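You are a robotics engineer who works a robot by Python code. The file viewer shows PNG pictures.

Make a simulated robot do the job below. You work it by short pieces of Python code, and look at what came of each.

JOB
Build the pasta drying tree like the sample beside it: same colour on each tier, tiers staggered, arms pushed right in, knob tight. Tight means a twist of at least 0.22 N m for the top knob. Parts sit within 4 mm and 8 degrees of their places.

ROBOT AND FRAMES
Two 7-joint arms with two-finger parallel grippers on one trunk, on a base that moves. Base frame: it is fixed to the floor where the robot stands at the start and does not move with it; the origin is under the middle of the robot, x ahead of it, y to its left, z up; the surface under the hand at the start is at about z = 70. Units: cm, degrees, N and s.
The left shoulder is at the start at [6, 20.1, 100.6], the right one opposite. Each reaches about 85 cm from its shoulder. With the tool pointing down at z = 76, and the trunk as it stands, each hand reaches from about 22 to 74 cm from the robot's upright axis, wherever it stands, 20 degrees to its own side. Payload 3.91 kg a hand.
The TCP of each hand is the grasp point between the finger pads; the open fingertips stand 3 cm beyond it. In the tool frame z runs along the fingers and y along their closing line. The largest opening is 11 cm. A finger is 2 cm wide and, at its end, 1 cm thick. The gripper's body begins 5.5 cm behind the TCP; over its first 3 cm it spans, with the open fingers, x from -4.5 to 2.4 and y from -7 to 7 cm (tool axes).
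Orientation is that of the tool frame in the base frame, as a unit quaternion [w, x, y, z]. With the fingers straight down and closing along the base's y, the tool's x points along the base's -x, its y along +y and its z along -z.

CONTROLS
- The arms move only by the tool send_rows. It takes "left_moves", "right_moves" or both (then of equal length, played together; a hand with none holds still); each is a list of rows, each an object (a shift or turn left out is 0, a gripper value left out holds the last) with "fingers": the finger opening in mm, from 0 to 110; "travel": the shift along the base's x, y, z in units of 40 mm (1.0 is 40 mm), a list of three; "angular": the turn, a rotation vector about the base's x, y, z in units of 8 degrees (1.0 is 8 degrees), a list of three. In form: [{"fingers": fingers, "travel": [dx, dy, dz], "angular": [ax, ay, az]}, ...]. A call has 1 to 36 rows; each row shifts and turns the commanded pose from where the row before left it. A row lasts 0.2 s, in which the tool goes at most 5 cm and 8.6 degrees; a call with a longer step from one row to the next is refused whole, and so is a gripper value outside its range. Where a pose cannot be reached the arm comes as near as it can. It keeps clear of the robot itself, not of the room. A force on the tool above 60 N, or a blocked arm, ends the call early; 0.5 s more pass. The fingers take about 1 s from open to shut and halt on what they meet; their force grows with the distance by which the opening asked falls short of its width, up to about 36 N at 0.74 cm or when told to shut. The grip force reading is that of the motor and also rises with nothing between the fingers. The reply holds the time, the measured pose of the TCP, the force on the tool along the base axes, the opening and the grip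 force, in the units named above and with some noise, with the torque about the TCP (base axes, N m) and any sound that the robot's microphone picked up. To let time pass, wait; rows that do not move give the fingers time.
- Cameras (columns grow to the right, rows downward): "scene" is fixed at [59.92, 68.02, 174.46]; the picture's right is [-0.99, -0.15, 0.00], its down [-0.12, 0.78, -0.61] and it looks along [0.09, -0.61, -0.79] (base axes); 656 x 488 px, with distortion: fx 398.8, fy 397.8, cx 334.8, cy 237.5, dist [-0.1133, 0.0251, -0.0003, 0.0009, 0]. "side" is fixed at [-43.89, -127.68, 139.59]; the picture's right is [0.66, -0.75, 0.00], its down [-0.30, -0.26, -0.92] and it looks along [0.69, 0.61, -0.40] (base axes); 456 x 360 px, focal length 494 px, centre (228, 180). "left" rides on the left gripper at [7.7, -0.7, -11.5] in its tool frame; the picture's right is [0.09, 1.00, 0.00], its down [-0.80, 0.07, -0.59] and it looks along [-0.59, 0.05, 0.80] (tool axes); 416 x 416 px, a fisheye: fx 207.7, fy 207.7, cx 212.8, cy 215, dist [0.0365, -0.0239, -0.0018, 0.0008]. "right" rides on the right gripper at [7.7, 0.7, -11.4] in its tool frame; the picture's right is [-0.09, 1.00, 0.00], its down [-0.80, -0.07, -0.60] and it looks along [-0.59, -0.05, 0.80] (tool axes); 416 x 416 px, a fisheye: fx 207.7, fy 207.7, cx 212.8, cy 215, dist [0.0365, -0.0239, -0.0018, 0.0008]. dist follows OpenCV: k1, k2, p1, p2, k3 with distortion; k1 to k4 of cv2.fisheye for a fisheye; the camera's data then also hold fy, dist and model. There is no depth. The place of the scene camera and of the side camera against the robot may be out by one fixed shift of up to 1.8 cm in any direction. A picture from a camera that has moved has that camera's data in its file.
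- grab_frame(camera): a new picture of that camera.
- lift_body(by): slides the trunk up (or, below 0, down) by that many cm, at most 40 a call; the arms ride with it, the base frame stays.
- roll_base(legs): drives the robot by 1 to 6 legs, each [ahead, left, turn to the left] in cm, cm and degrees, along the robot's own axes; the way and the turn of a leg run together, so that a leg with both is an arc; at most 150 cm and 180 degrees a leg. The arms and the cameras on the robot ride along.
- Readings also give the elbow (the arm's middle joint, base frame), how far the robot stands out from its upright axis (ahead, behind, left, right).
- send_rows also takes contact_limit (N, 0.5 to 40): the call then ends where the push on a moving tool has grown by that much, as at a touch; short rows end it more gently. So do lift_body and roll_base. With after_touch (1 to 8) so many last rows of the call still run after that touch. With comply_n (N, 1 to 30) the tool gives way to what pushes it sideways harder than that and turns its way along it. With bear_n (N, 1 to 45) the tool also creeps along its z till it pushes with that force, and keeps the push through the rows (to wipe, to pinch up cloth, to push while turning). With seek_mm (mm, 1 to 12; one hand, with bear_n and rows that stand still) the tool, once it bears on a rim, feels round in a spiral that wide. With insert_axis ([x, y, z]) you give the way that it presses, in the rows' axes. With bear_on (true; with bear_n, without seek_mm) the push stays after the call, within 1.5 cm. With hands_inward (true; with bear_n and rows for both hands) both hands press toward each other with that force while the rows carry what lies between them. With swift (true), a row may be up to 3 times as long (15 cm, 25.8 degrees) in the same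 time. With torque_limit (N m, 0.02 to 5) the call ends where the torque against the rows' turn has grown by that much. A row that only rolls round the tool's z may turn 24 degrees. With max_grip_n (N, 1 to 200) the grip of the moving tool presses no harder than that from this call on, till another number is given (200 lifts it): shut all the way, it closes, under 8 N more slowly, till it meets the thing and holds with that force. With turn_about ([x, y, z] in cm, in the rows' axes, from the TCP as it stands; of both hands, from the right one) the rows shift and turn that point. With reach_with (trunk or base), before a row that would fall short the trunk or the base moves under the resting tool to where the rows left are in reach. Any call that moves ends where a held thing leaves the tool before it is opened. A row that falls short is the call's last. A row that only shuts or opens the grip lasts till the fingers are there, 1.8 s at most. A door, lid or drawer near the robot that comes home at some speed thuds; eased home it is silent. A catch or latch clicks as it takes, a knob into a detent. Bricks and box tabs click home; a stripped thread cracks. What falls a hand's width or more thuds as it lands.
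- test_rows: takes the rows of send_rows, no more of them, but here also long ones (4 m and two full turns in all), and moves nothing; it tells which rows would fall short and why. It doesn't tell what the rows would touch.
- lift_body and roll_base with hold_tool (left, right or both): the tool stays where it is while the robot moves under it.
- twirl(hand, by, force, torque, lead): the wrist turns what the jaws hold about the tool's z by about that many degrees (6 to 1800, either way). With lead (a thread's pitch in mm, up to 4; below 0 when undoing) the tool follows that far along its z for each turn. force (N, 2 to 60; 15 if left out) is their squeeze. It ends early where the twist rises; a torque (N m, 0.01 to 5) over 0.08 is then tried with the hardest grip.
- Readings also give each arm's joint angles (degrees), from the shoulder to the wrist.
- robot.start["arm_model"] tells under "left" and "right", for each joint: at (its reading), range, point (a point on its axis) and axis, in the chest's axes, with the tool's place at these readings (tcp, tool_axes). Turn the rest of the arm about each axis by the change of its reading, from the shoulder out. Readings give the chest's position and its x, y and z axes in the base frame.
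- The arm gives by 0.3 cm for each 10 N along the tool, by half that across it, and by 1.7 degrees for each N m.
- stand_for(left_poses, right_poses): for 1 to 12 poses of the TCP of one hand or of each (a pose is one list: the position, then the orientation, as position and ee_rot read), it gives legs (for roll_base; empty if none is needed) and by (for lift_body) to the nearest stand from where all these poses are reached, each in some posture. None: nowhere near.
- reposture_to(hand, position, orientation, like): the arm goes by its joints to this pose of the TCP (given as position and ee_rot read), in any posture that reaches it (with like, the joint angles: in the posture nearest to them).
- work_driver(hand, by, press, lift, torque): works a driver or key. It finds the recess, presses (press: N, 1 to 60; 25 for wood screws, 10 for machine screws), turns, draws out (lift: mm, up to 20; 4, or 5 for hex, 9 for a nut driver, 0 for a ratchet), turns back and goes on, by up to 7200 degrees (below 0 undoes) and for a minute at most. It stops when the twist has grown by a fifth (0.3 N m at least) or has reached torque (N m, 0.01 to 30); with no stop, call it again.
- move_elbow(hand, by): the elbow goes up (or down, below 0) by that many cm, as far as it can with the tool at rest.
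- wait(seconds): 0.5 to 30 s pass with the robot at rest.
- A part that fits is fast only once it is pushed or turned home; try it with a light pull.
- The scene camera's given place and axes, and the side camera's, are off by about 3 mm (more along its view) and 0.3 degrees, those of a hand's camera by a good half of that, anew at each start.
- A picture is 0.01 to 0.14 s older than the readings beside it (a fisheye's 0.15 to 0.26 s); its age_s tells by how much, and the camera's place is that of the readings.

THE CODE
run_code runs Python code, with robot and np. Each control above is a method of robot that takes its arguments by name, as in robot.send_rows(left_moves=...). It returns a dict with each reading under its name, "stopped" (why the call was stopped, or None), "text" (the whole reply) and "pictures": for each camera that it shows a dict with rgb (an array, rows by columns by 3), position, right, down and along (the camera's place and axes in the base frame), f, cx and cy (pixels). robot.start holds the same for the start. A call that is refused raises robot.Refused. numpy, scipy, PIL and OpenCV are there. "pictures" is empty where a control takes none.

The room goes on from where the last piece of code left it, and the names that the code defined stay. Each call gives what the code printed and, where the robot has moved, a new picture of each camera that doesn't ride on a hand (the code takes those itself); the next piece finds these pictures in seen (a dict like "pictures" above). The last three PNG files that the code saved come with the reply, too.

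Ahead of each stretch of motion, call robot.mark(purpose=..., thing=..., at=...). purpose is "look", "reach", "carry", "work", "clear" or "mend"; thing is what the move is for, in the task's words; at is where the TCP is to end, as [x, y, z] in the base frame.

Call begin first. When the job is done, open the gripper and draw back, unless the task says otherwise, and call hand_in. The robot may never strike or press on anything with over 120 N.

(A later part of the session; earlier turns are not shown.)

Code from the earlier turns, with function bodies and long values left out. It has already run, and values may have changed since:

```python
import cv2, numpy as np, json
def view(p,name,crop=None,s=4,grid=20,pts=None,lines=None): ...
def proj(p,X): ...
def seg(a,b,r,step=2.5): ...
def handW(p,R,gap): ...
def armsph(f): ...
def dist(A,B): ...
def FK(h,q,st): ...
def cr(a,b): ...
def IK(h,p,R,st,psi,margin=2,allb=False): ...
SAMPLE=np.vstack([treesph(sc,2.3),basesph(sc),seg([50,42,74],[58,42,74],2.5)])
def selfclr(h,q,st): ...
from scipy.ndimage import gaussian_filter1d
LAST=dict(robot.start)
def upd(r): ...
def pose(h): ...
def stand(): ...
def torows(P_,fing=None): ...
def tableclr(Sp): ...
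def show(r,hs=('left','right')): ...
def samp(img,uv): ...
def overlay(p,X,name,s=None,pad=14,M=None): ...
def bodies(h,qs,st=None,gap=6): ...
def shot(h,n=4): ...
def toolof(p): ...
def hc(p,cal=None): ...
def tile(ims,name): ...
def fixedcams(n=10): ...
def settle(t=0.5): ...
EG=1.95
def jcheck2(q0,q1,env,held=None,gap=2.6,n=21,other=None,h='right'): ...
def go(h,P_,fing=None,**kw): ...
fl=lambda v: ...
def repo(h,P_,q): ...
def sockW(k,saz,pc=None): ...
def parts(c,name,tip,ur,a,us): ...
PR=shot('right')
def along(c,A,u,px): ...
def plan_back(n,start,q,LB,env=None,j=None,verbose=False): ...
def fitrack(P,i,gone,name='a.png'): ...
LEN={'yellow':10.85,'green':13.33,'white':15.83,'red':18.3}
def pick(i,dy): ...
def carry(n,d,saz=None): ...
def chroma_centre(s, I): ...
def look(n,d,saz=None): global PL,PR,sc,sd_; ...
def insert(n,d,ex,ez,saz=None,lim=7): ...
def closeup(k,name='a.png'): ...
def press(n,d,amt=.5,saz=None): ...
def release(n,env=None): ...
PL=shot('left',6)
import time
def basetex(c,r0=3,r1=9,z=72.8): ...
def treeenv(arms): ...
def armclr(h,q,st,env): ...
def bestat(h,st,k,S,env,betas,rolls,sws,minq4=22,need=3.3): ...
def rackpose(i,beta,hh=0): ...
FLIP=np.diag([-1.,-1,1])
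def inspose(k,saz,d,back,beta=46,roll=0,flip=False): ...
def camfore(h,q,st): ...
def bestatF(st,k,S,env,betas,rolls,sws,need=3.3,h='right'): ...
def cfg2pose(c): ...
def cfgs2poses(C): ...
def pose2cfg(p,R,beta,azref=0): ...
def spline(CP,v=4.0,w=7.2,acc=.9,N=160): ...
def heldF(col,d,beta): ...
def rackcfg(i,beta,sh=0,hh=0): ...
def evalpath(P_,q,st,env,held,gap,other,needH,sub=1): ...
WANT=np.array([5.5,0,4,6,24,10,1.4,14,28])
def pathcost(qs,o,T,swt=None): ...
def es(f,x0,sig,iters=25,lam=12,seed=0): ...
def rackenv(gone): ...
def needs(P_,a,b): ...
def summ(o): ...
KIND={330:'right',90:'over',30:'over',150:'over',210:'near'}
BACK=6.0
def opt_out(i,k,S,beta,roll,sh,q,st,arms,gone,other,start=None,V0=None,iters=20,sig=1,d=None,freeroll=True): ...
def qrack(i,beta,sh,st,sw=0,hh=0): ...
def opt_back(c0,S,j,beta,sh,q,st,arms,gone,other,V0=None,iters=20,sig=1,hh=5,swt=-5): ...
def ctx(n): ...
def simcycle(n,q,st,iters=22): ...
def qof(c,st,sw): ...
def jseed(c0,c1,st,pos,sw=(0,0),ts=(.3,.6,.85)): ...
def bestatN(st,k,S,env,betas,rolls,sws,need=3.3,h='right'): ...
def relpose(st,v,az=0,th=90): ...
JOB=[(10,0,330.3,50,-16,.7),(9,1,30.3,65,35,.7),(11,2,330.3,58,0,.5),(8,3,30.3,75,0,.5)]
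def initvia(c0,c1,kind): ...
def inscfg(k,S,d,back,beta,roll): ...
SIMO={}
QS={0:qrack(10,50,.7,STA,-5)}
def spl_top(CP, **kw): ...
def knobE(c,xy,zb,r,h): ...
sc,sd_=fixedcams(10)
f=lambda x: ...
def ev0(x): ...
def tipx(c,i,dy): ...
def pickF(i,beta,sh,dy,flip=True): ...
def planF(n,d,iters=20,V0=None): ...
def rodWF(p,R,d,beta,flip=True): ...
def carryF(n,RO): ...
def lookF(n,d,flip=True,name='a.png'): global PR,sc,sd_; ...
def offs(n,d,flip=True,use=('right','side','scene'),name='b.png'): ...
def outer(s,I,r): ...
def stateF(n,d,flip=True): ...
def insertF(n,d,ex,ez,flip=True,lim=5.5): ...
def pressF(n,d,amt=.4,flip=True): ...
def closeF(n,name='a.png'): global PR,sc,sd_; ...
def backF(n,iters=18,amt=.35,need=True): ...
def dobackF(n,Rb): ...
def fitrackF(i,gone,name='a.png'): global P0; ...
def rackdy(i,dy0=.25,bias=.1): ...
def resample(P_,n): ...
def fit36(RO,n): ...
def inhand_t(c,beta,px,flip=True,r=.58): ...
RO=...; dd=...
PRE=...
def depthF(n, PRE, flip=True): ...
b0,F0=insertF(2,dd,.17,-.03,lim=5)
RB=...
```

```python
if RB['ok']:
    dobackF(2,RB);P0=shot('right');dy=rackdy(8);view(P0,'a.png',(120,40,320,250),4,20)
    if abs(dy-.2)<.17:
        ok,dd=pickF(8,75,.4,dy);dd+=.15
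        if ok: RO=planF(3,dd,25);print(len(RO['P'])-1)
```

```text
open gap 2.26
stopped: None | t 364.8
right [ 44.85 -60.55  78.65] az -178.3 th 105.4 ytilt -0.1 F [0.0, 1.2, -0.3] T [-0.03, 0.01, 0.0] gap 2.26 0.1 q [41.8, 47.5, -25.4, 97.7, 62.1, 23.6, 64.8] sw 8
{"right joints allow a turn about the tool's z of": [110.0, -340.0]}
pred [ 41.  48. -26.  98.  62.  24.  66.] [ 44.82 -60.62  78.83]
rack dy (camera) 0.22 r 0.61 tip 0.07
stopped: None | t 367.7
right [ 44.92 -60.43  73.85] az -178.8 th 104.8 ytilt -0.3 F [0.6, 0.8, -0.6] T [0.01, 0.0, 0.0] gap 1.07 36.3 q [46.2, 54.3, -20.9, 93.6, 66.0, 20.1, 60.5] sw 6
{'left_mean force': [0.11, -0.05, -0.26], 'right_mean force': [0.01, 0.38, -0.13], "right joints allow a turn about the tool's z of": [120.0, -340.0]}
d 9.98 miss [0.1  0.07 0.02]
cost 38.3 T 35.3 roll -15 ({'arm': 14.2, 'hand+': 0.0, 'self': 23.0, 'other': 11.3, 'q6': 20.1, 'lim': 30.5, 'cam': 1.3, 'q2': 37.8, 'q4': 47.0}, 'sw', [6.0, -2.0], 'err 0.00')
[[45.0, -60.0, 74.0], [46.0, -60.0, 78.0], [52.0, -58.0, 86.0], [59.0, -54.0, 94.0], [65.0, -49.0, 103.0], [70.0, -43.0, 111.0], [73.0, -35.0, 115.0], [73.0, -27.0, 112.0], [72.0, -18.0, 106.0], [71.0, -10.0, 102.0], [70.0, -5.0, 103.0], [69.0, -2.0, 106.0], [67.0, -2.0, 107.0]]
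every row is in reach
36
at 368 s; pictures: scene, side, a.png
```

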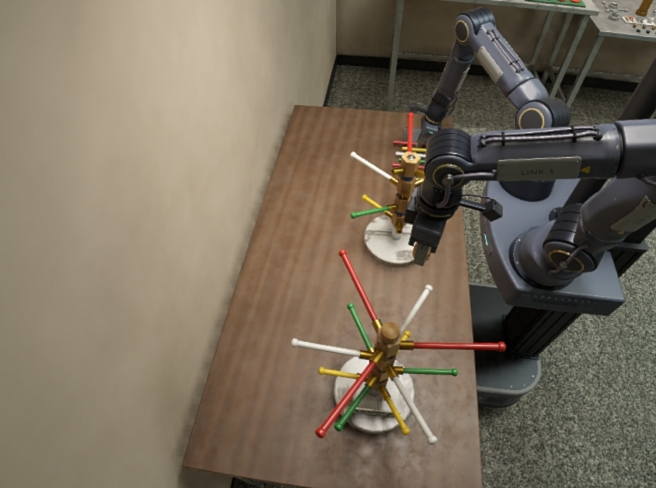

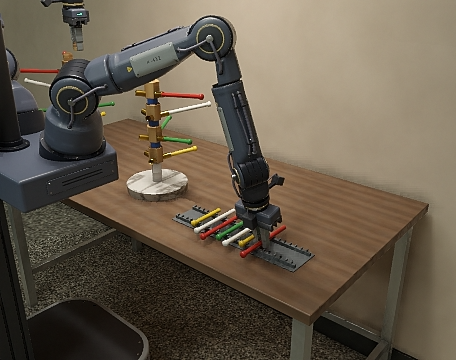

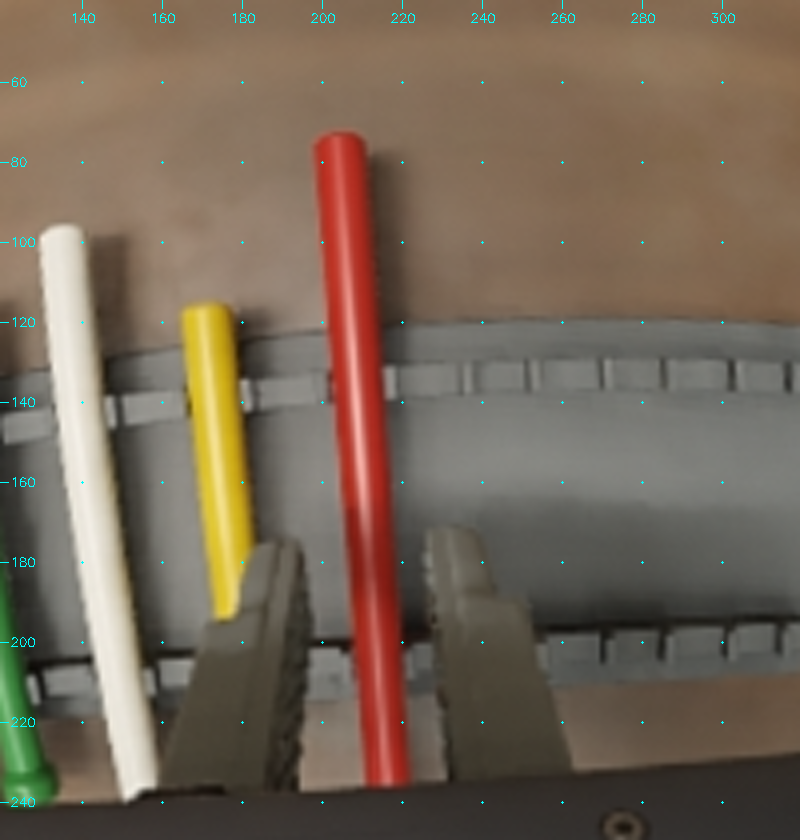

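```python
WANT[6]=0.5;WANT[4]=20
_pc=pathcost
c0=pose2cfg(*pose('right'),75);c1=inscfg(3,30.3,dd,BACK,75,-12)
V=np.array([c0+(c1-c0)*t for t in(.22,.52,.82)]);V[:,:3]=[[57,-56,94],[70,-36,108],[73,-12,108]]
R2=planF(3,dd,20,V0=V);print(len(R2['P'])-1,R2['qs'][::3,5].round())
```

```text
cost 35.0 T 34.8 roll -9 ({'arm': 16.8, 'hand+': 0.0, 'self': 23.0, 'other': 13.5, 'q6': 20.1, 'lim': 25.3, 'cam': 0.6, 'q2': 42.9, 'q4': 38.5}, 'sw', [6.0, -4.0], 'err 0.00')
[[45.0, -60.0, 74.0], [45.0, -61.0, 79.0], [50.0, -62.0, 87.0], [56.0, -61.0, 93.0], [61.0, -58.0, 99.0], [66.0, -51.0, 104.0], [69.0, -42.0, 108.0], [72.0, -31.0, 109.0], [73.0, -20.0, 109.0], [73.0, -11.0, 108.0], [71.0, -5.0, 108.0], [69.0, -2.0, 107.0]]
every row is in reach
35 [20. 25. 42. 57. 68. 76. 82. 85. 87. 88. 90. 87. 78.]
at 368 s; pictures: scene, side
```

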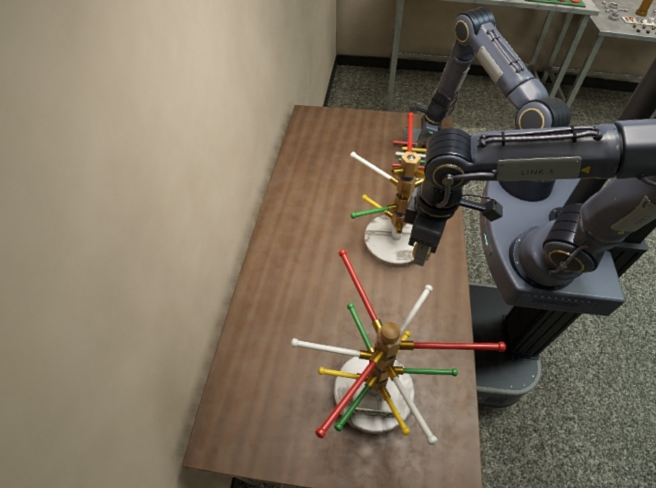

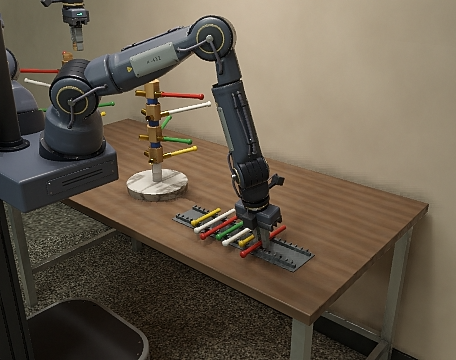

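```python
RO=R2
if fit36(RO,3):
    r=carryF(3,RO);lookF(3,dd);tot=offs(3,dd,use=('right','scene'));PRE=PR
```

```text
[3.84 7.16] every row is in reach
stopped: None | t 375.8
right [ 67.29  -2.42 106.84] az 28.7 th 94.7 ytilt -8.5 F [0.0, 0.6, 0.0] T [0.02, 0.0, 0.03] gap 1.07 36.5 q [-38.5, 60.4, -15.4, 52.8, -12.6, 82.9, 3.7] sw -4
{"right joints allow a turn about the tool's z of": [190.0, -190.0]}
pred q [-39.  61. -16.  51. -12.  83.   4.]
nominal back 5.92 off [ 0.01 -0.02  0.02] angle 0.2
right dir (side,up) [ 0.98 -0.2 ] rod -0.01 sock 0.06
scene dir (side,up) [ 0.7  -0.72] rod -0.16 sock -0.23
nominal [-0.03  0.02] total offset (side,up) [-0.1  -0.04]
at 376 s; pictures: scene, side, a.png, b.png
```

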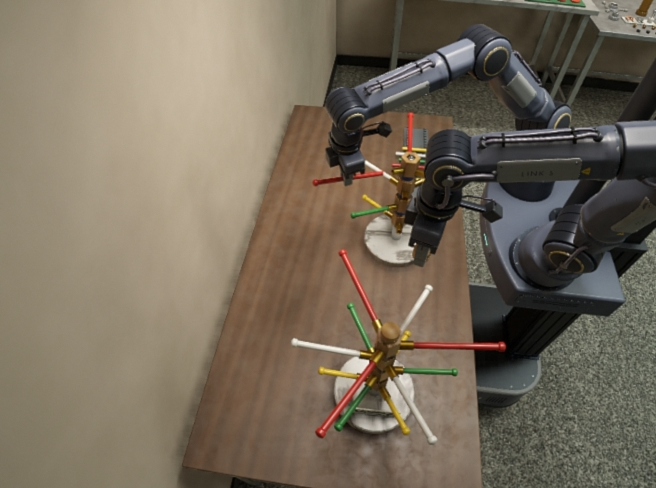

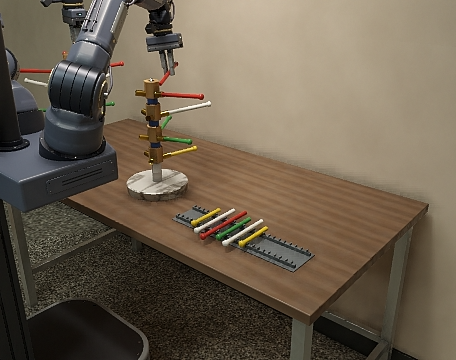

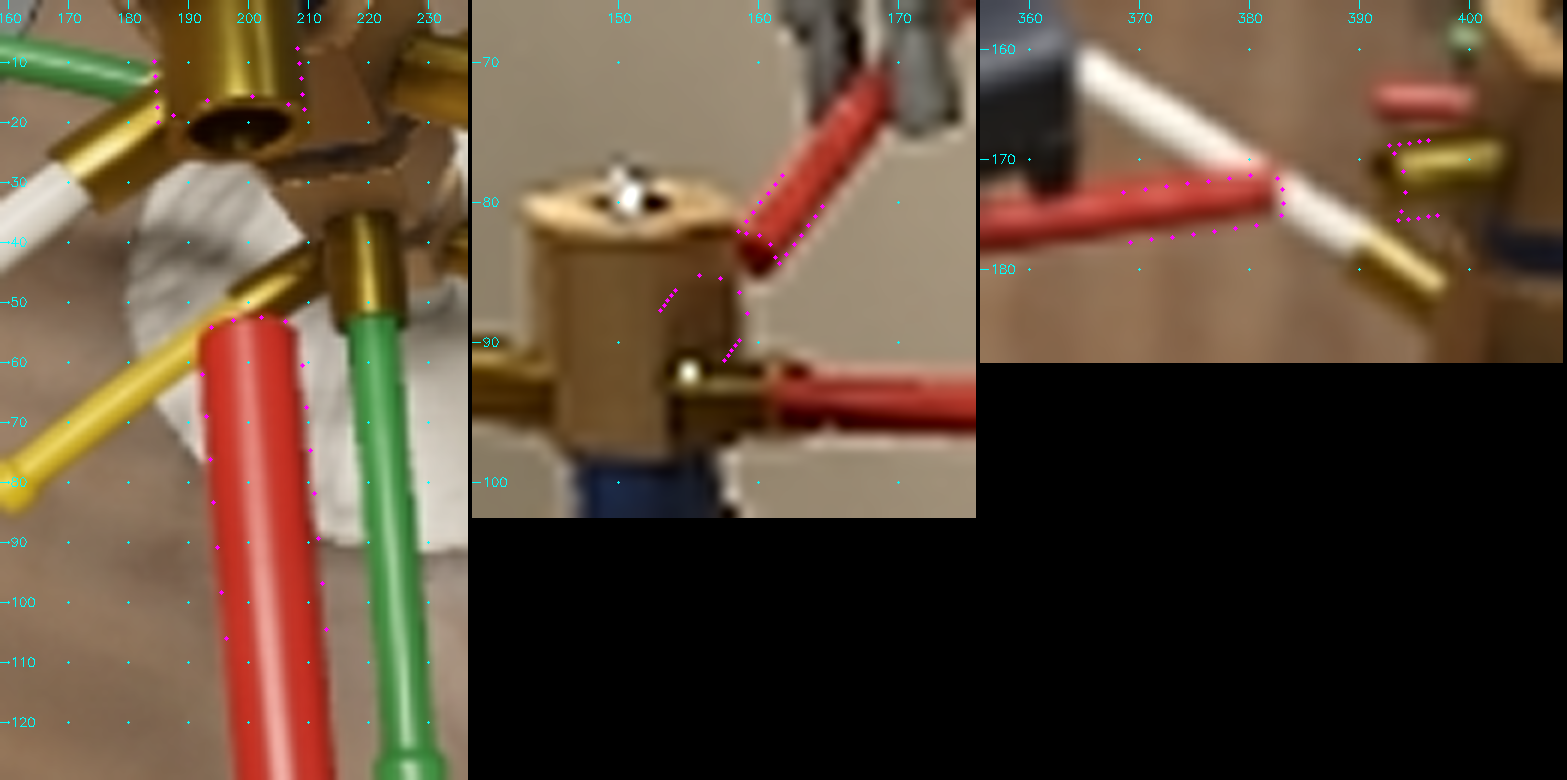

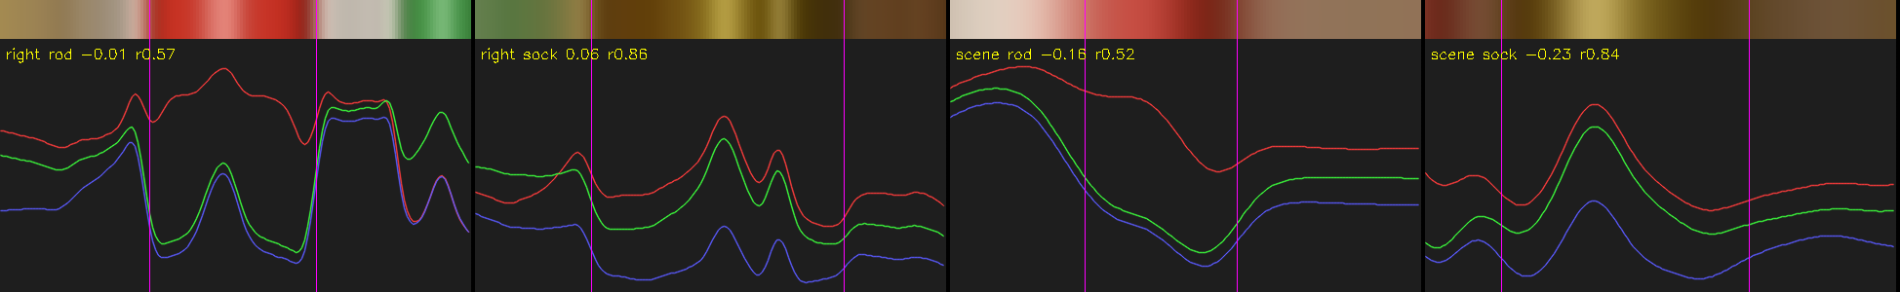

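```python
b0,F0=insertF(3,dd,.1,.03,lim=4.5)
if b0<.7: print(pressF(3,dd,.28))
closeF(3);depthF(3,PRE)
```

```text
stopped: stopped in row 18 (right hand): the force on the tool changed by as much as was asked; the commanded pose now lies on the row's line, as far along as the tool got | t 380.4
right [ 62.57  -5.14 106.06] az 28.7 th 94.6 ytilt -8.6 F [0.8, 0.3, -0.8] T [0.05, -0.07, -0.02] gap 1.07 36.0 q [-41.1, 51.0, -16.1, 71.8, -13.8, 73.7, 6.4] sw -5
{"right joints allow a turn about the tool's z of": [210.0, -200.0], 'stopped in row 18 (right hand)': "the force on the tool changed by as much as was asked; the commanded pose now lies on the row's line, as far along as the tool got"}
back 0.42 side -0.00 up 0.20 | F along 0.7 side -0.1 up -0.9
stopped: None | t 381.2
right [ 62.41  -4.95 106.03] az 28.8 th 94.3 ytilt -8.6 F [5.9, 4.0, -0.2] T [0.04, -0.13, 0.06] gap 1.07 35.5 q [-41.3, 50.6, -16.1, 72.5, -14.0, 73.2, 6.5] sw -5
{'left_mean force': [0.48, 0.31, -0.08], 'right_mean force': [5.64, 3.55, 0.79], "right joints allow a turn about the tool's z of": [210.0, -200.0]}
back 0.38 side 0.21 up 0.14 | F along 7.0 side 0.5 up -1.5
(np.float64(0.3763619336981086), np.float64(6.959198345500583))
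tip 10.47 mouth 7.71 depth 2.76
at 381 s; pictures: scene, side, a.png
```

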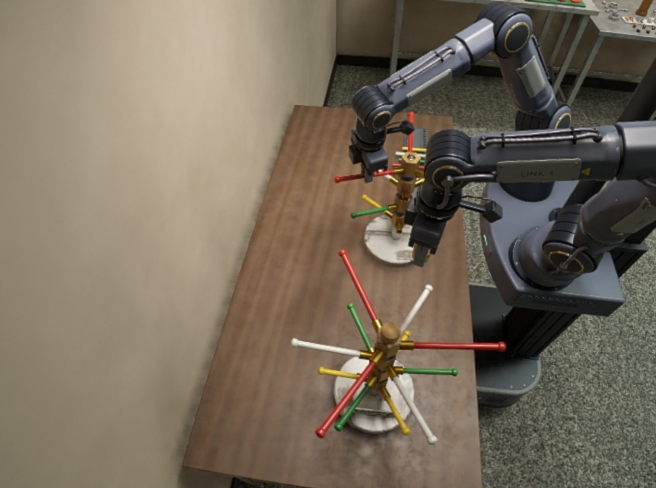

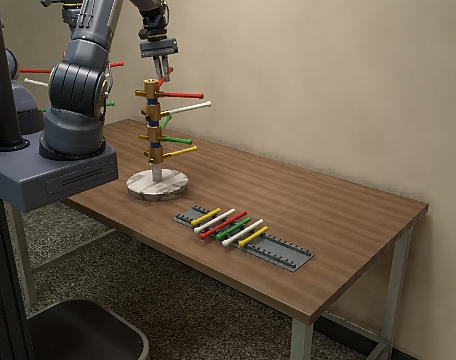

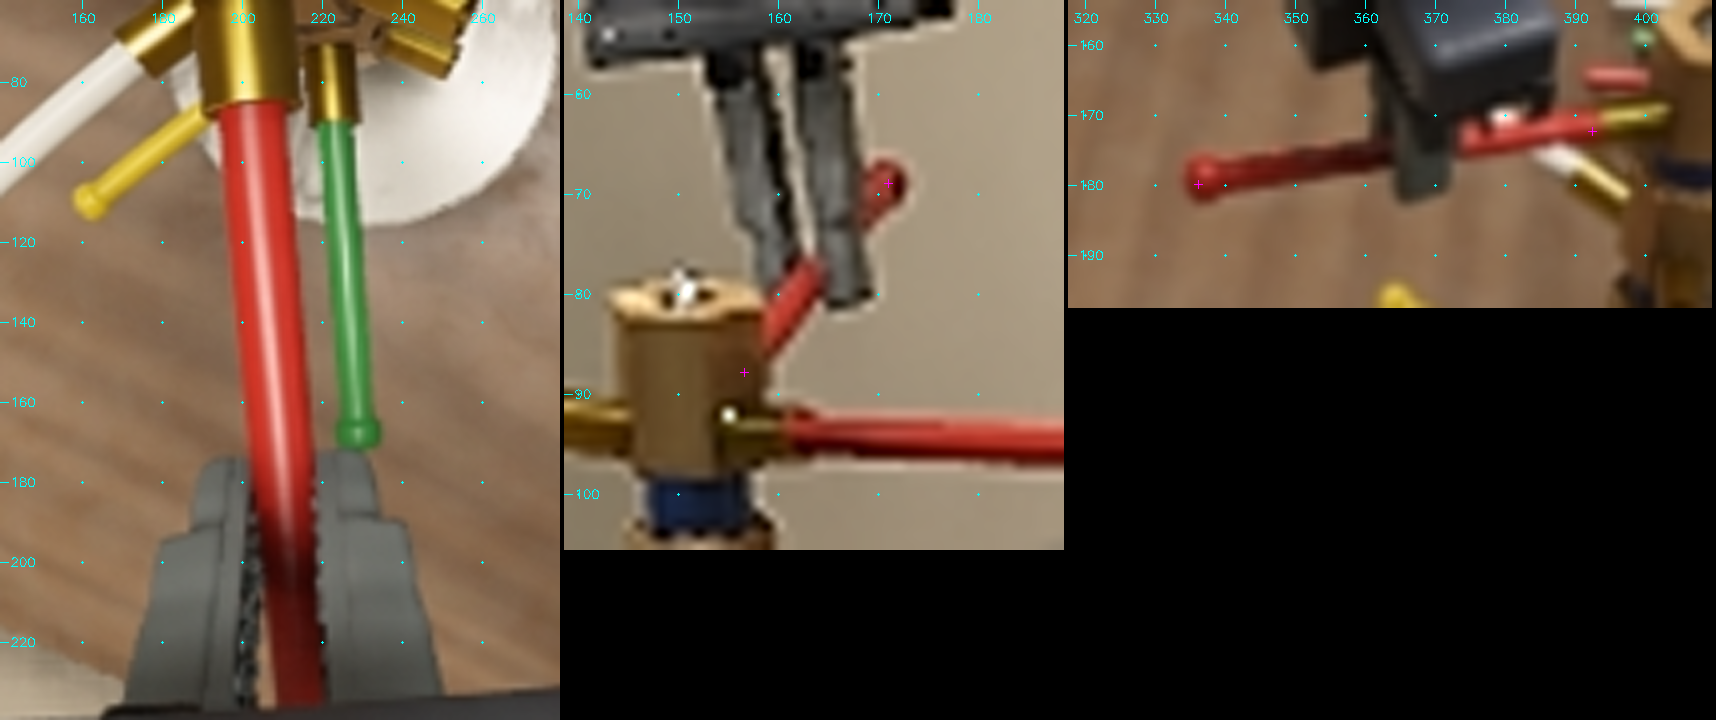

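```python
FLIPC=FLIP.copy();pEnd=pose('right');qEnd=list(LAST['right_joint angles']);cEnd=pose2cfg(*pEnd,75,210)
SG6=1
def setmode(flip):
    global FLIP,SG6
    FLIP=FLIPC if flip else np.eye(3);SG6=1 if flip else -1
def heldF(col,d,beta):
    u=np.array([SG6*np.sin(np.radians(beta)),0,np.cos(np.radians(beta))]);g=np.array([0,0,EG]);L=LEN[col]
    return np.vstack([seg(g+(d-.5)*u,g+(d-L)*u,.65,1),[[*(g+(d-L)*u),.95]]])
_evalpath=evalpath
def evalpath(*a,**k):
    qs,o=_evalpath(*a,**k);o[:,4]*=SG6;return qs,o
def qrack(i,beta,sh,st,sw=0,hh=0): return [q for q in IK('right',*cfg2pose(rackcfg(i,beta,sh,hh)[0]),st,sw,margin=3) if q[5]*SG6>0 and q[1]>0][0]
setmode(False);WANT[4]=22
JOB=JOB[:4]+[(2,0,90.3,52,0,.6),(3,2,90.3,46,0,.3),(5,1,150.3,46,0,.3),(4,3,150.3,46,0,.3),(7,0,210.3,46,-10,.3),(6,2,210.3,46,-10,.3)]
KIND[90]='front';KIND[150]='front2'
_iv2=initvia
def initvia(c0,c1,kind):
    if kind.startswith('front'):
        V=np.array([c0+(c1-c0)*t for t in(.25,.55,.85)]);z=c1[2]
        V[:,:3]=[[41,-33,(z+86)/2],[39,-14,z+5],[44,3,z+5]] if kind=='front' else [[42,-38,(z+80)/2],[38,-22,z+1],[35,-8,z+2]];return V
    return _iv2(c0,c1,kind)
t0=time.time();TEST={}
for st in([3,-2,0,112],[3,-2,0,105],[3,4,0,108]):
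    LBC=bodies('left',[LAST['left_joint angles']],st,3.3)[0];i,k,S,beta,roll,sh=JOB[4];arms,gone=ctx(4)
    Ro=opt_out(i,k,S,beta,roll,sh,qrack(i,beta,sh,st,-20),st,arms,gone,LBC,iters=25);TEST[tuple(st)]=Ro
    print(st,'%.1f T %.1f roll %.0f'%(Ro['cost'],Ro['T'],Ro['roll']),summ(Ro['o']),'left-sample %.1f'%dist(LBC,SAMPLE),round(time.time()-t0));print(Ro['qs'][::4].round().astype(int).tolist(),Ro['qs'][-1].round())
```

```text
[3, -2, 0, 112] 31.6 T 25.0 roll 7 ({'arm': 4.2, 'hand+': 0.0, 'self': 5.7, 'other': 12.0, 'q6': 34.0, 'lim': 13.3, 'cam': 4.4, 'q2': 34.6, 'q4': 53.6}, 'sw', [-20.0, -35.0], 'err 0.00') left-sample 9.8 17
[[51, 61, 3, 112, -27, -35, -30], [43, 50, 2, 123, -14, -37, -31], [12, 42, 2, 134, 43, -47, -31], [-9, 35, 17, 138, 90, -52, -21], [-18, 58, 21, 115, 116, -64, -19], [-23, 80, 20, 72, 128, -81, -29], [-26, 87, 19, 54, 127, -86, -33]] [-19.  81.  17.  65. 124. -80. -32.]
[3, -2, 0, 105] 33.9 T 25.9 roll 8 ({'arm': 4.0, 'hand+': -0.0, 'self': 6.9, 'other': 8.9, 'q6': 28.2, 'lim': 11.4, 'cam': 4.4, 'q2': 30.1, 'q4': 54.6}, 'sw', [-20.0, -35.0], 'err 0.00') left-sample 6.5 33
[[50, 49, 5, 120, -26, -30, -29], [44, 37, 3, 128, -15, -31, -29], [17, 34, -4, 139, 33, -49, -36], [-4, 30, 8, 141, 83, -54, -31], [-20, 45, 20, 125, 113, -64, -12], [-25, 68, 20, 81, 132, -85, -23], [-28, 80, 20, 55, 131, -93, -34], [-21, 73, 18, 67, 128, -86, -35]] [-21.  73.  18.  67. 128. -86. -35.]
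[3, 4, 0, 108] 30.1 T 26.1 roll 13 ({'arm': 5.4, 'hand+': -0.3, 'self': 7.1, 'other': 14.3, 'q6': 22.0, 'lim': 9.7, 'cam': 4.4, 'q2': 22.3, 'q4': 61.1}, 'sw', [-20.0, -20.0], 'err 0.00') left-sample 3.2 52
[[59, 53, 8, 110, -42, -24, -20], [53, 40, 5, 119, -32, -25, -20], [15, 29, -9, 135, 26, -39, -35], [-15, 23, -4, 142, 89, -43, -48], [-25, 42, 5, 124, 126, -58, -42], [-24, 63, 6, 90, 145, -77, -42], [-28, 76, 5, 62, 145, -85, -44], [-24, 73, 3, 68, 141, -79, -46]] [-22.  71.   2.  72. 140. -76. -46.]
at 381 s; pictures: none, as the robot has not moved
```

```python
JOB[4]=(2,0,90.3,55,8,.6);t0=time.time()
for st in([4,2,0,112],[6,1,0,112],[4,5,0,112]):
    LBC=bodies('left',[LAST['left_joint angles']],st,3.3)[0];i,k,S,beta,roll,sh=JOB[4];arms,gone=ctx(4);V=TEST[(3,-2,0,112)]['V'].copy();V[:,6]=beta
    Ro=opt_out(i,k,S,beta,roll,sh,qrack(i,beta,sh,st,-15),st,arms,gone,LBC,V0=V,iters=22);TEST[tuple(st)]=Ro
    print(st,'%.1f T %.1f roll %.0f'%(Ro['cost'],Ro['T'],Ro['roll']),summ(Ro['o']),'left-sample %.1f'%dist(LBC,SAMPLE),round(time.time()-t0));print(Ro['o'][:,0].round(1)[-12:],Ro['qs'][-1].round())
```

```text
[4, 2, 0, 112] 28.0 T 23.9 roll 6 ({'arm': 5.2, 'hand+': -0.3, 'self': 5.1, 'other': 14.3, 'q6': 27.0, 'lim': 9.8, 'cam': 4.4, 'q2': 33.4, 'q4': 67.4}, 'sw', [-15.0, -28.0], 'err 0.00') left-sample 7.8 15
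[7.9 7.2 8.4 9.2 6.9 5.6 5.2 5.5 6.  6.4 7.8 6.1] [-18.  74.   9.  76. 129. -69. -33.]
[6, 1, 0, 112] 28.7 T 24.7 roll 5 ({'arm': 5.2, 'hand+': -0.1, 'self': 4.1, 'other': 12.9, 'q6': 30.2, 'lim': 9.3, 'cam': 4.4, 'q2': 29.7, 'q4': 71.9}, 'sw', [-15.0, -28.0], 'err 0.00') left-sample 8.6 32
[8.2 7.5 8.3 9.  7.1 5.7 5.2 5.3 5.9 6.3 7.8 6.1] [-20.  73.   9.  81. 128. -67. -27.]
[4, 5, 0, 112] 28.1 T 23.9 roll 6 ({'arm': 5.2, 'hand+': -0.3, 'self': 4.5, 'other': 14.3, 'q6': 23.3, 'lim': 9.7, 'cam': 4.4, 'q2': 34.7, 'q4': 72.4}, 'sw', [-15.0, -26.0], 'err 0.00') left-sample 7.0 51
[8.2 7.5 8.5 9.7 7.1 5.7 5.2 5.5 6.  6.4 8.5 6.8] [-17.  71.   7.  80. 129. -66. -34.]
at 381 s; pictures: none, as the robot has not moved
```

```python
STB=[3,1,0,112];LBC=bodies('left',[LAST['left_joint angles']],STB,3.3)[0];SIMO[4]=TEST[(4,2,0,112)];QS[4]=qrack(2,55,.6,STB,-15);t0=time.time()
for n in(4,5,6): QS[n+1]=simcycle(n,QS[n],STB,18)
print(time.time()-t0)
```

```text
4 out 28.0 T 23.8 roll 6 ({'arm': 5.2, 'hand+': -0.3, 'self': 4.8, 'other': 14.2, 'q6': 27.2, 'lim': 10.1, 'cam': 4.4, 'q2': 33.9, 'q4': 63.0}, 'sw', [-15.0, -25.0], 'err 0.00')
4 back 27.7 T 23.7 ({'arm': 6.5, 'hand+': -0.4, 'self': 5.6, 'other': 12.8, 'q6': 39.7, 'lim': 10.5, 'cam': 4.4, 'q2': 31.2, 'q4': 72.3}, 'sw', [-25.0, -5.0], 'err 0.00')
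5 out 27.6 T 24.7 roll 14 ({'arm': 8.7, 'hand+': 0.1, 'self': 7.2, 'other': 4.7, 'q6': 40.9, 'lim': 10.0, 'cam': 4.4, 'q2': 31.6, 'q4': 47.2}, 'sw', [-4.0, -25.0], 'err 0.00')
5 back 30.0 T 25.4 ({'arm': 10.5, 'hand+': -0.5, 'self': 8.7, 'other': 7.0, 'q6': 33.6, 'lim': 10.3, 'cam': 4.4, 'q2': 28.2, 'q4': 57.4}, 'sw', [-25.0, -6.0], 'err 0.00')
6 out 30.4 T 20.5 roll 1 ({'arm': 12.5, 'hand+': 0.1, 'self': 1.3, 'other': 8.4, 'q6': 34.6, 'lim': 10.2, 'cam': 4.4, 'q2': 35.9, 'q4': 93.2}, 'sw', [-5.0, -19.0], 'err 0.00')
6 back 24.3 T 20.3 ({'arm': 12.5, 'hand+': -0.4, 'self': 4.3, 'other': 13.9, 'q6': 32.3, 'lim': 11.1, 'cam': 4.4, 'q2': 17.2, 'q4': 104.8}, 'sw', [-19.0, -6.0], 'err 0.00')
63.08748936653137
at 381 s; pictures: none, as the robot has not moved
```

```python
t0=time.time()
for n in(7,8,9): QS[n+1]=simcycle(n,QS[n],STB,18)
print(time.time()-t0)
for n in range(4,10): print(n,np.array([p for p,R in SIMO[n]['P']])[::4].round().tolist(),SIMO[n]['qs'][-1].round())
```

```text
7 out 23.0 T 22.1 roll -1 ({'arm': 13.2, 'hand+': 0.1, 'self': 7.8, 'other': 8.5, 'q6': 34.0, 'lim': 11.2, 'cam': 4.3, 'q2': 19.4, 'q4': 98.8}, 'sw', [-5.0, -11.0], 'err 0.00')
7 back 27.9 T 23.6 ({'arm': 11.2, 'hand+': -0.3, 'self': 10.6, 'other': 14.3, 'q6': 37.4, 'lim': 14.7, 'cam': 4.4, 'q2': 14.6, 'q4': 86.0}, 'sw', [-11.0, 4.0], 'err 0.00')
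8 out 16.2 T 16.2 roll -1 ({'arm': 11.5, 'hand+': 0.1, 'self': 5.9, 'other': 14.3, 'q6': 30.7, 'lim': 12.2, 'cam': 4.4, 'q2': 39.9, 'q4': 80.2}, 'sw', [4.0, -12.0], 'err 0.00')
8 back 20.9 T 18.3 ({'arm': 11.5, 'hand+': -0.3, 'self': 8.6, 'other': 14.3, 'q6': 22.0, 'lim': 14.7, 'cam': 4.4, 'q2': 28.9, 'q4': 92.8}, 'sw', [-12.0, -6.0], 'err 0.00')
9 out 17.2 T 16.4 roll -35 ({'arm': 11.0, 'hand+': 0.2, 'self': 10.4, 'other': 14.3, 'q6': 30.7, 'lim': 20.4, 'cam': 4.4, 'q2': 13.7, 'q4': 87.0}, 'sw', [-6.0, -17.0], 'err 0.00')
50.26641082763672
4 [[44.0, -40.0, 74.0], [43.0, -39.0, 81.0], [40.0, -32.0, 88.0], [35.0, -18.0, 91.0], [38.0, -6.0, 86.0], [48.0, 3.0, 85.0], [52.0, 3.0, 85.0]] [-21.  75.   6.  73. 133. -69. -36.]
5 [[44.0, -44.0, 73.0], [44.0, -42.0, 81.0], [42.0, -35.0, 92.0], [38.0, -22.0, 97.0], [38.0, -8.0, 100.0], [46.0, 4.0, 101.0], [52.0, 6.0, 99.0]] [-29.  69.   8.  61. 138. -97. -47.]
6 [[44.0, -50.0, 73.0], [43.0, -49.0, 80.0], [41.0, -36.0, 87.0], [39.0, -21.0, 91.0], [36.0, -7.0, 95.0], [37.0, -3.0, 92.0]] [-32.  51.   2. 124.  88. -48. -32.]
7 [[44.0, -47.0, 73.0], [44.0, -46.0, 81.0], [45.0, -37.0, 93.0], [41.0, -24.0, 99.0], [34.0, -11.0, 104.0], [33.0, -2.0, 107.0]] [-52.  26.  -8. 124. 120. -52. -63.]
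8 [[44.0, -57.0, 73.0], [44.0, -55.0, 79.0], [41.0, -43.0, 84.0], [38.0, -28.0, 85.0], [38.0, -20.0, 85.0]] [  6.  50. -11. 130. -25. -31. -21.]
9 [[44.0, -54.0, 73.0], [43.0, -53.0, 81.0], [38.0, -44.0, 91.0], [36.0, -30.0, 97.0], [37.0, -22.0, 99.0]] [  20.   23.   -4.  125. -127.  -37.   95.]
at 381 s; pictures: none, as the robot has not moved
```

```python
STB=[2,1,0,112];JOB[6]=(5,1,150.3,58,0,.3);SIMO[6]['V'][:,6]=58
STn=stand();LBn=bodies('left',[LAST['left_joint angles']],STn,3.3)[0];LBC=bodies('left',[LAST['left_joint angles']],STB,3.3)[0]
arms,gone=ctx(4);env=np.vstack([treeenv(arms),SAMPLE,rackenv(gone)])
setmode(False);PtB=cfg2pose(rackcfg(2,55,.6,7)[0]);qB=qrack(2,55,.6,STB,-15,7);print(qB.round())
setmode(True);z=np.r_[pEnd[1][:,2],0,0,0,0]
def evT(x):
    W=np.r_[x[:5],0,75];W[4]=x[4];M=(cEnd-5.5*z+W)/2+np.r_[x[5:8],0,0,0,0];P_,T=spline([cEnd,cEnd-2*z,cEnd-5.5*z,M,W])
    qs,o=evalpath(P_,qEnd,STn,env,None,2.3,LBn,needs(P_,(-.3,.55),(5,0)))
    cb=min(dist(bodies('right',[qs[-1]],list(np.array(STn)+(np.array(STB)-STn)*t),2.3)[0],env) for t in(.5,1))
    oj=jcheck2(qs[-1],qB,env,None,2.3,13,LBC);return P_,T,qs,o,cb,oj
def fT(x):
    P_,T,qs,o,cb,oj=evT(x);L=np.linalg.norm(np.diff(oj[:,5:],axis=0),axis=1).sum()
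    return pathcost(qs,o,T)+L/4+4*max(6-cb,0)+4*max(7-oj[:-2,:2].min(),0)+4*max(4.5-oj[:,:2].min(),0)+2*max(5-oj[:,3].min(),0)
x,c=es(fT,[62,-45,116,150,10,0,0,4],[4,5,3,20,5,2,2,2],25);PT_,T,qsT,o,cb,oj=evT(x);print(x.round(),c,T,summ(o),cb,oj[:,:5].min(0).round(1));print(oj[:,1].round(1));print(oj[:,5:].round().tolist());print(np.array([p for p,R in PT_])[::2].round().tolist(),qsT[-1].round())
```

```text
[ 46.  47.  -0. 115. -36. -23. -16.]
[ 62. -34. 113. 206.  13.  -3.  -2.   1.] 23.680540357889612 13.308614077883691 ({'arm': 16.9, 'hand+': 0.1, 'self': 27.3, 'other': 13.3, 'q6': 73.2, 'lim': 35.2, 'cam': 2.0, 'q2': 26.0, 'q4': 69.5}, 'sw', [-5.0, -12.0], 'err 0.00') 6.351080268252567 [ 7.   5.   7.5 18.9 22.6]
[9.9 9.6 9.3 7.6 7.3 7.2 8.2 9.1 9.7 9.1 7.  5.6 5. ]
[[62.0, -34.0, 115.0], [63.0, -36.0, 111.0], [64.0, -39.0, 107.0], [64.0, -41.0, 103.0], [64.0, -43.0, 99.0], [63.0, -45.0, 96.0], [62.0, -46.0, 92.0], [61.0, -47.0, 89.0], [60.0, -48.0, 87.0], [58.0, -48.0, 84.0], [57.0, -48.0, 83.0], [55.0, -48.0, 81.0], [54.0, -47.0, 80.0]]
[[62.0, -5.0, 106.0], [62.0, -5.0, 108.0], [62.0, -7.0, 111.0], [61.0, -14.0, 113.0], [61.0, -21.0, 114.0], [61.0, -28.0, 115.0], [62.0, -32.0, 115.0], [62.0, -34.0, 115.0]] [-16.  26. -22.  76. -11.  80. -28.]
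at 381 s; pictures: none, as the robot has not moved
```

```python
def jcheck3(q0,q1,env,st,gap=2.3,n=13,other=None,h='right',held=None):
    o=[]
    for t in np.linspace(0,1,n):
        q=np.array(q0)+(np.array(q1)-np.array(q0))*t;f=FK(h,q,st);A=armsph(f);H=handW(f['p'],f['R'],gap)
        o.append([dist(A,env),dist(H,env),tableclr(H),selfclr(h,q,st),dist(np.vstack([A,H]),other),*f['p']])
    return np.array(o)
def evT(x):
    W=np.r_[x[:5],0,75];M=(cEnd-5.5*z+W)/2+np.r_[x[5:8],0,0,0,0];P_,T=spline([cEnd,cEnd-2*z,cEnd-5.5*z,M,W])
    qs,o=evalpath(P_,qEnd,STn,env,None,2.3,LBn,needs(P_,(-.3,.55),(5,0)))
    cb=min(dist(bodies('right',[qs[-1]],list(np.array(STn)+(np.array(STB)-STn)*t),2.3)[0],env) for t in(.5,1))
    oj=jcheck3(qs[-1],qB,env,STB,2.3,17,LBC);return P_,T,qs,o,cb,oj
x,c=es(fT,[62,-50,114,170,10,0,0,4],[4,5,3,20,5,2,2,2],30);PT_,T,qsT,o,cb,oj=evT(x);print(x.round(),c,T,summ(o),cb,oj[:,:5].min(0).round(1));print(oj[:,1].round(1));print(oj[::2,5:].round().tolist());print(np.array([p for p,R in PT_])[::2].round().tolist(),qsT[-1].round())
print(robot.test_rows(right_moves=torows(PT_))['text'])
```

```text
[ 56. -52. 110. 159.  26.   3.   3.   3.] 27.29216239078577 17.752662810384344 ({'arm': 16.9, 'hand+': 0.0, 'self': 24.0, 'other': 13.3, 'q6': 57.4, 'lim': 37.1, 'cam': 2.1, 'q2': 13.8, 'q4': 69.6}, 'sw', [-5.0, -9.0], 'err 0.00') 11.498448413523642 [10.1  5.2  7.7 18.9 14.3]
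[11.5 11.4  9.8  8.5  7.6  7.1  6.9  6.8  7.3  8.1  9.3 10.5  9.5  8.   6.8  5.7  5.2]
[[45.0, -45.0, 112.0], [46.0, -46.0, 107.0], [47.0, -47.0, 103.0], [47.0, -48.0, 98.0], [46.0, -48.0, 93.0], [46.0, -47.0, 89.0], [45.0, -45.0, 85.0], [44.0, -43.0, 82.0], [44.0, -40.0, 81.0]]
[[62.0, -5.0, 106.0], [62.0, -5.0, 108.0], [62.0, -8.0, 111.0], [62.0, -15.0, 112.0], [61.0, -23.0, 113.0], [60.0, -30.0, 113.0], [58.0, -38.0, 113.0], [57.0, -45.0, 112.0], [56.0, -50.0, 112.0], [55.0, -52.0, 112.0]] [ -6.  14. -38.  90.  -8.  57.  -8.]
every row is in reach
at 381 s; pictures: scene, side
```

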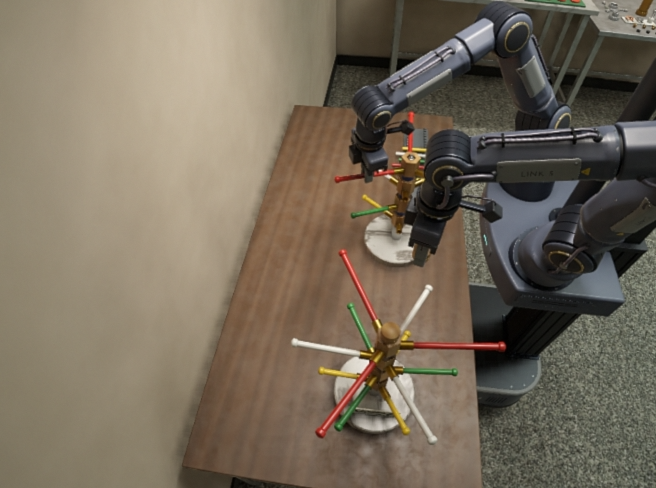

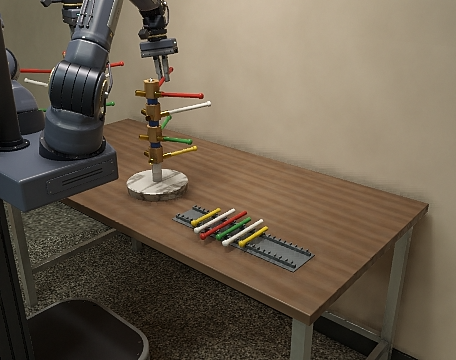

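```python
cl=[dist(bodies('left',[LAST['left_joint angles']],list(np.array(STn)+(np.array(STB)-STn)*t),3.3)[0],env) for t in np.linspace(0,1,6)];print(np.round(cl,1))
if min(cl)>6:
    robot.mark(purpose='clear',thing='red arm',at=fl(PT_[-1][0]))
    r=upd(robot.send_rows(right_moves=[{'fingers':23}]));r=go('right',PT_)
    setmode(False)
    if r['stopped'] is None:
        robot.mark(purpose='reach',thing='yellow arm',at=fl(cfg2pose(rackcfg(2,55,.6)[0])[0]))
        st=stand();r=upd(robot.roll_base(legs=[[float(STB[0]-st[0]),float(STB[1]-st[1]),0]]));show(r);st=stand();print(st)
        LB=LBC=bodies('left',[LAST['left_joint angles']],st,3.3)[0];qB=qrack(2,55,.6,st,-15,7)
        oj=jcheck3(LAST['right_joint angles'],qB,env,st,2.3,17,LB);print(oj[:,:5].min(0).round(1))
        if oj[:,:5].min()>4.5 and r['stopped'] is None:
            repo('right',PtB,qB);settle();P0=shot('right');print(fitrack(P0,2,ctx(4)[1]))
```

```text
[11.5 11.1 11.  10.2  9.   7.9]
stopped: None | t 387.5
right [ 55.22 -51.96 111.49] az -21.2 th 79.2 ytilt 0.0 F [0.2, 0.0, 0.5] T [0.04, 0.01, 0.03] gap 2.34 0.1 q [-4.0, 13.6, -36.3, 89.9, -8.2, 58.1, -7.6] sw -10
{"right joints allow a turn about the tool's z of": [230.0, -170.0]}
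stopped: None | t 389.1
left [ 39.9   29.75 114.84] az -15.1 th 90.0 ytilt 0.2 F [0.2, -0.5, 0.1] T [-0.02, -0.02, 0.0] gap 3.24 36.3 q [-28.2, 3.4, -29.4, 103.0, -19.3, 74.4, -11.0] sw 23
right [ 45.45 -45.09 111.37] az -21.2 th 79.2 ytilt 0.0 F [0.8, -0.7, 0.7] T [0.0, 0.02, 0.01] gap 2.34 0.1 q [-4.0, 13.6, -36.3, 89.9, -8.2, 58.2, -7.6] sw -10
[2.16, 0.87, np.float64(-0.011459155749827723), 111.75]
[10.2  5.2  7.7 18.7 14.3]
stopped: None | t 391.6
right [ 43.54 -39.97  80.58] az 1.2 th 55.2 ytilt -0.0 F [0.1, 1.1, 0.4] T [0.01, 0.01, -0.01] gap 2.34 0.1 q [45.9, 46.3, -0.4, 115.5, -35.6, -23.2, -15.9] sw -15
fit [0.162, 0.218, 1.057, -0.083, -0.0, 0.118] sd [0.092, 0.107, 0.077, 0.091, 0.088, 0.093] n 60 / 60 mad px 0.14
(np.float64(0.07906007614680631), np.float64(1.0568137709457364))
at 392 s; pictures: scene, side, a.png
```

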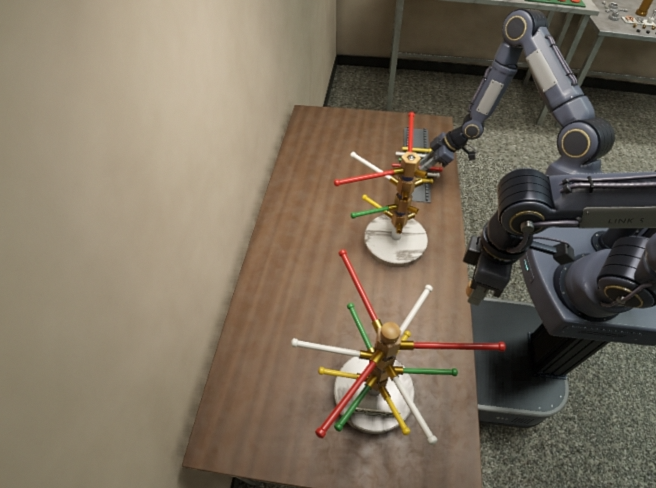

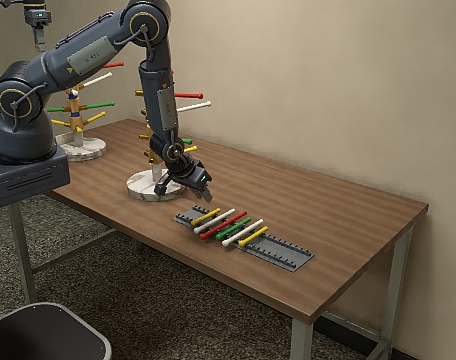

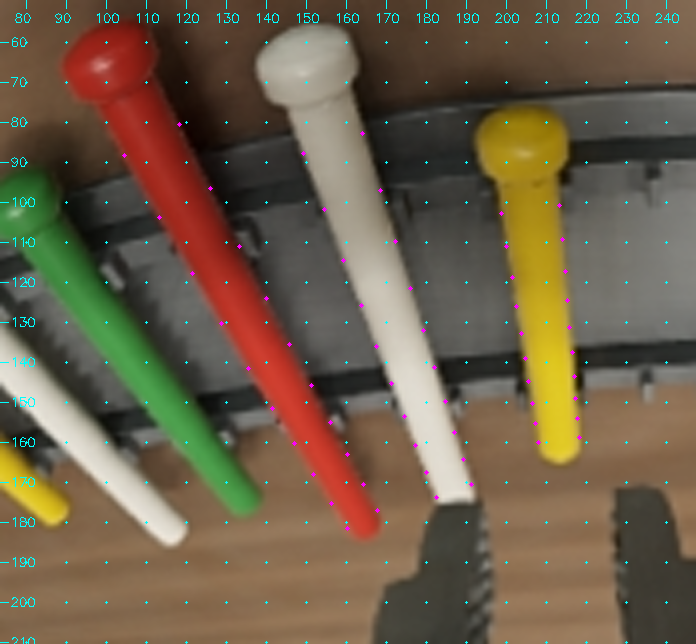

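```python
ok,dd=pickF(2,55,.6,.12)
if ok: RO=planF(4,dd,22);print(len(RO['P'])-1,RO['o'][:,0].round(1),RO['o'][:,2].round(1))
```

```text
stopped: None | t 394.7
right [ 43.48 -40.05  73.53] az 1.2 th 55.0 ytilt -0.0 F [0.2, 0.8, 0.0] T [0.02, 0.03, 0.0] gap 1.04 36.1 q [47.0, 58.9, -2.3, 108.2, -35.1, -29.1, -18.2] sw -14
{'left_mean force': [-0.25, -0.1, -0.42], 'right_mean force': [0.21, 0.17, -0.05], "right joints allow a turn about the tool's z of": [350.0, -240.0]}
d 6.52 miss [-0.09 -0.12 -0.02]
cost 27.4 T 23.8 roll 6 ({'arm': 5.2, 'hand+': -0.2, 'self': 4.8, 'other': 14.4, 'q6': 27.2, 'lim': 10.3, 'cam': 4.4, 'q2': 34.7, 'q4': 60.1}, 'sw', [-14.0, -20.0], 'err 0.00')
[[43.0, -40.0, 74.0], [43.0, -40.0, 78.0], [42.0, -35.0, 85.0], [39.0, -26.0, 90.0], [35.0, -16.0, 91.0], [36.0, -9.0, 88.0], [44.0, -1.0, 85.0], [50.0, 4.0, 85.0], [52.0, 4.0, 85.0]]
every row is in reach
24 [14.2 14.8 16.3 17.5 16.  15.  14.4 14.1 14.3 14.5 14.  13.9 13.4 12.3 10.3  8.2  7.1  8.   9.5  7.   5.7  5.2  5.4  5.9  6.3  8.4  7.2] [18.3 18.3 18.3 18.  16.1 13.7 11.   9.   7.4  6.1  5.1  4.8  4.8  4.8  5.4  6.4  8.1 10.8 13.6 16.4 18.5 20.3 21.5 22.  22.  22.  21.8]
at 395 s; pictures: scene, side
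```

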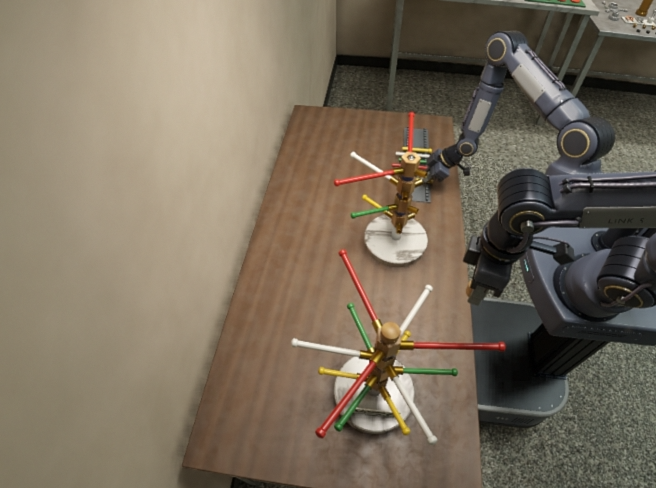

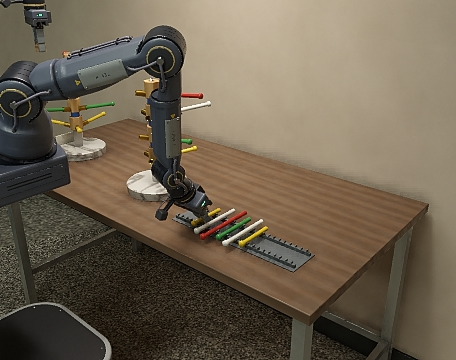

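```python
def lookN(n,d,name='a.png'):
    global PR,PL,sc,sd_
    i,k,S,beta,roll,sh=JOB[n];PR=shot('right',6);PL=shot('left',6);sc,sd_=fixedcams(8);tip,ur=rodWF(*pose('right'),d,beta,False);a,us,m=sockW(k,S);e=tip-a
    print('nominal back %.2f off'%(e@us),(e-us*(e@us)).round(2),'angle %.1f'%np.degrees(np.arccos(ur@us)));ims=[]
    for c,nm,pad in((hc(PR),'right',14),(sd_,'left',9),(sc,'left',9),(hc(PL),'left',9)):
        X=np.vstack([e[0] for e in parts(c,nm,tip,ur,a,us)]);uv=proj(c,X);w=np.ptp(uv,axis=0)+2*pad
        try: ims.append(overlay(c,X,None,s=int(min(14,490/w[0],800/w[1])),pad=pad))
        except Exception as ex: print(ex)
    tile(ims,name)
if fit36(RO,4):
    r=carryF(4,RO);lookN(4,dd);PRE=PR
```

```text
[3.97 7.14] every row is in reach
stopped: None | t 400.6
right [51.98  3.47 85.1 ] az -88.4 th 65.0 ytilt -6.2 F [0.3, 0.1, 0.4] T [-0.04, -0.02, 0.0] gap 1.04 36.5 q [-27.3, 79.8, 5.9, 61.6, 137.9, -75.9, -37.4] sw -23
{"right joints allow a turn about the tool's z of": [220.0, -140.0]}
pred q [-28.  80.   4.  61. 140. -75. -39.]
nominal back 5.96 off [ 0.12 -0.02  0.09] angle 0.5
at 401 s; pictures: scene, side, a.png
```

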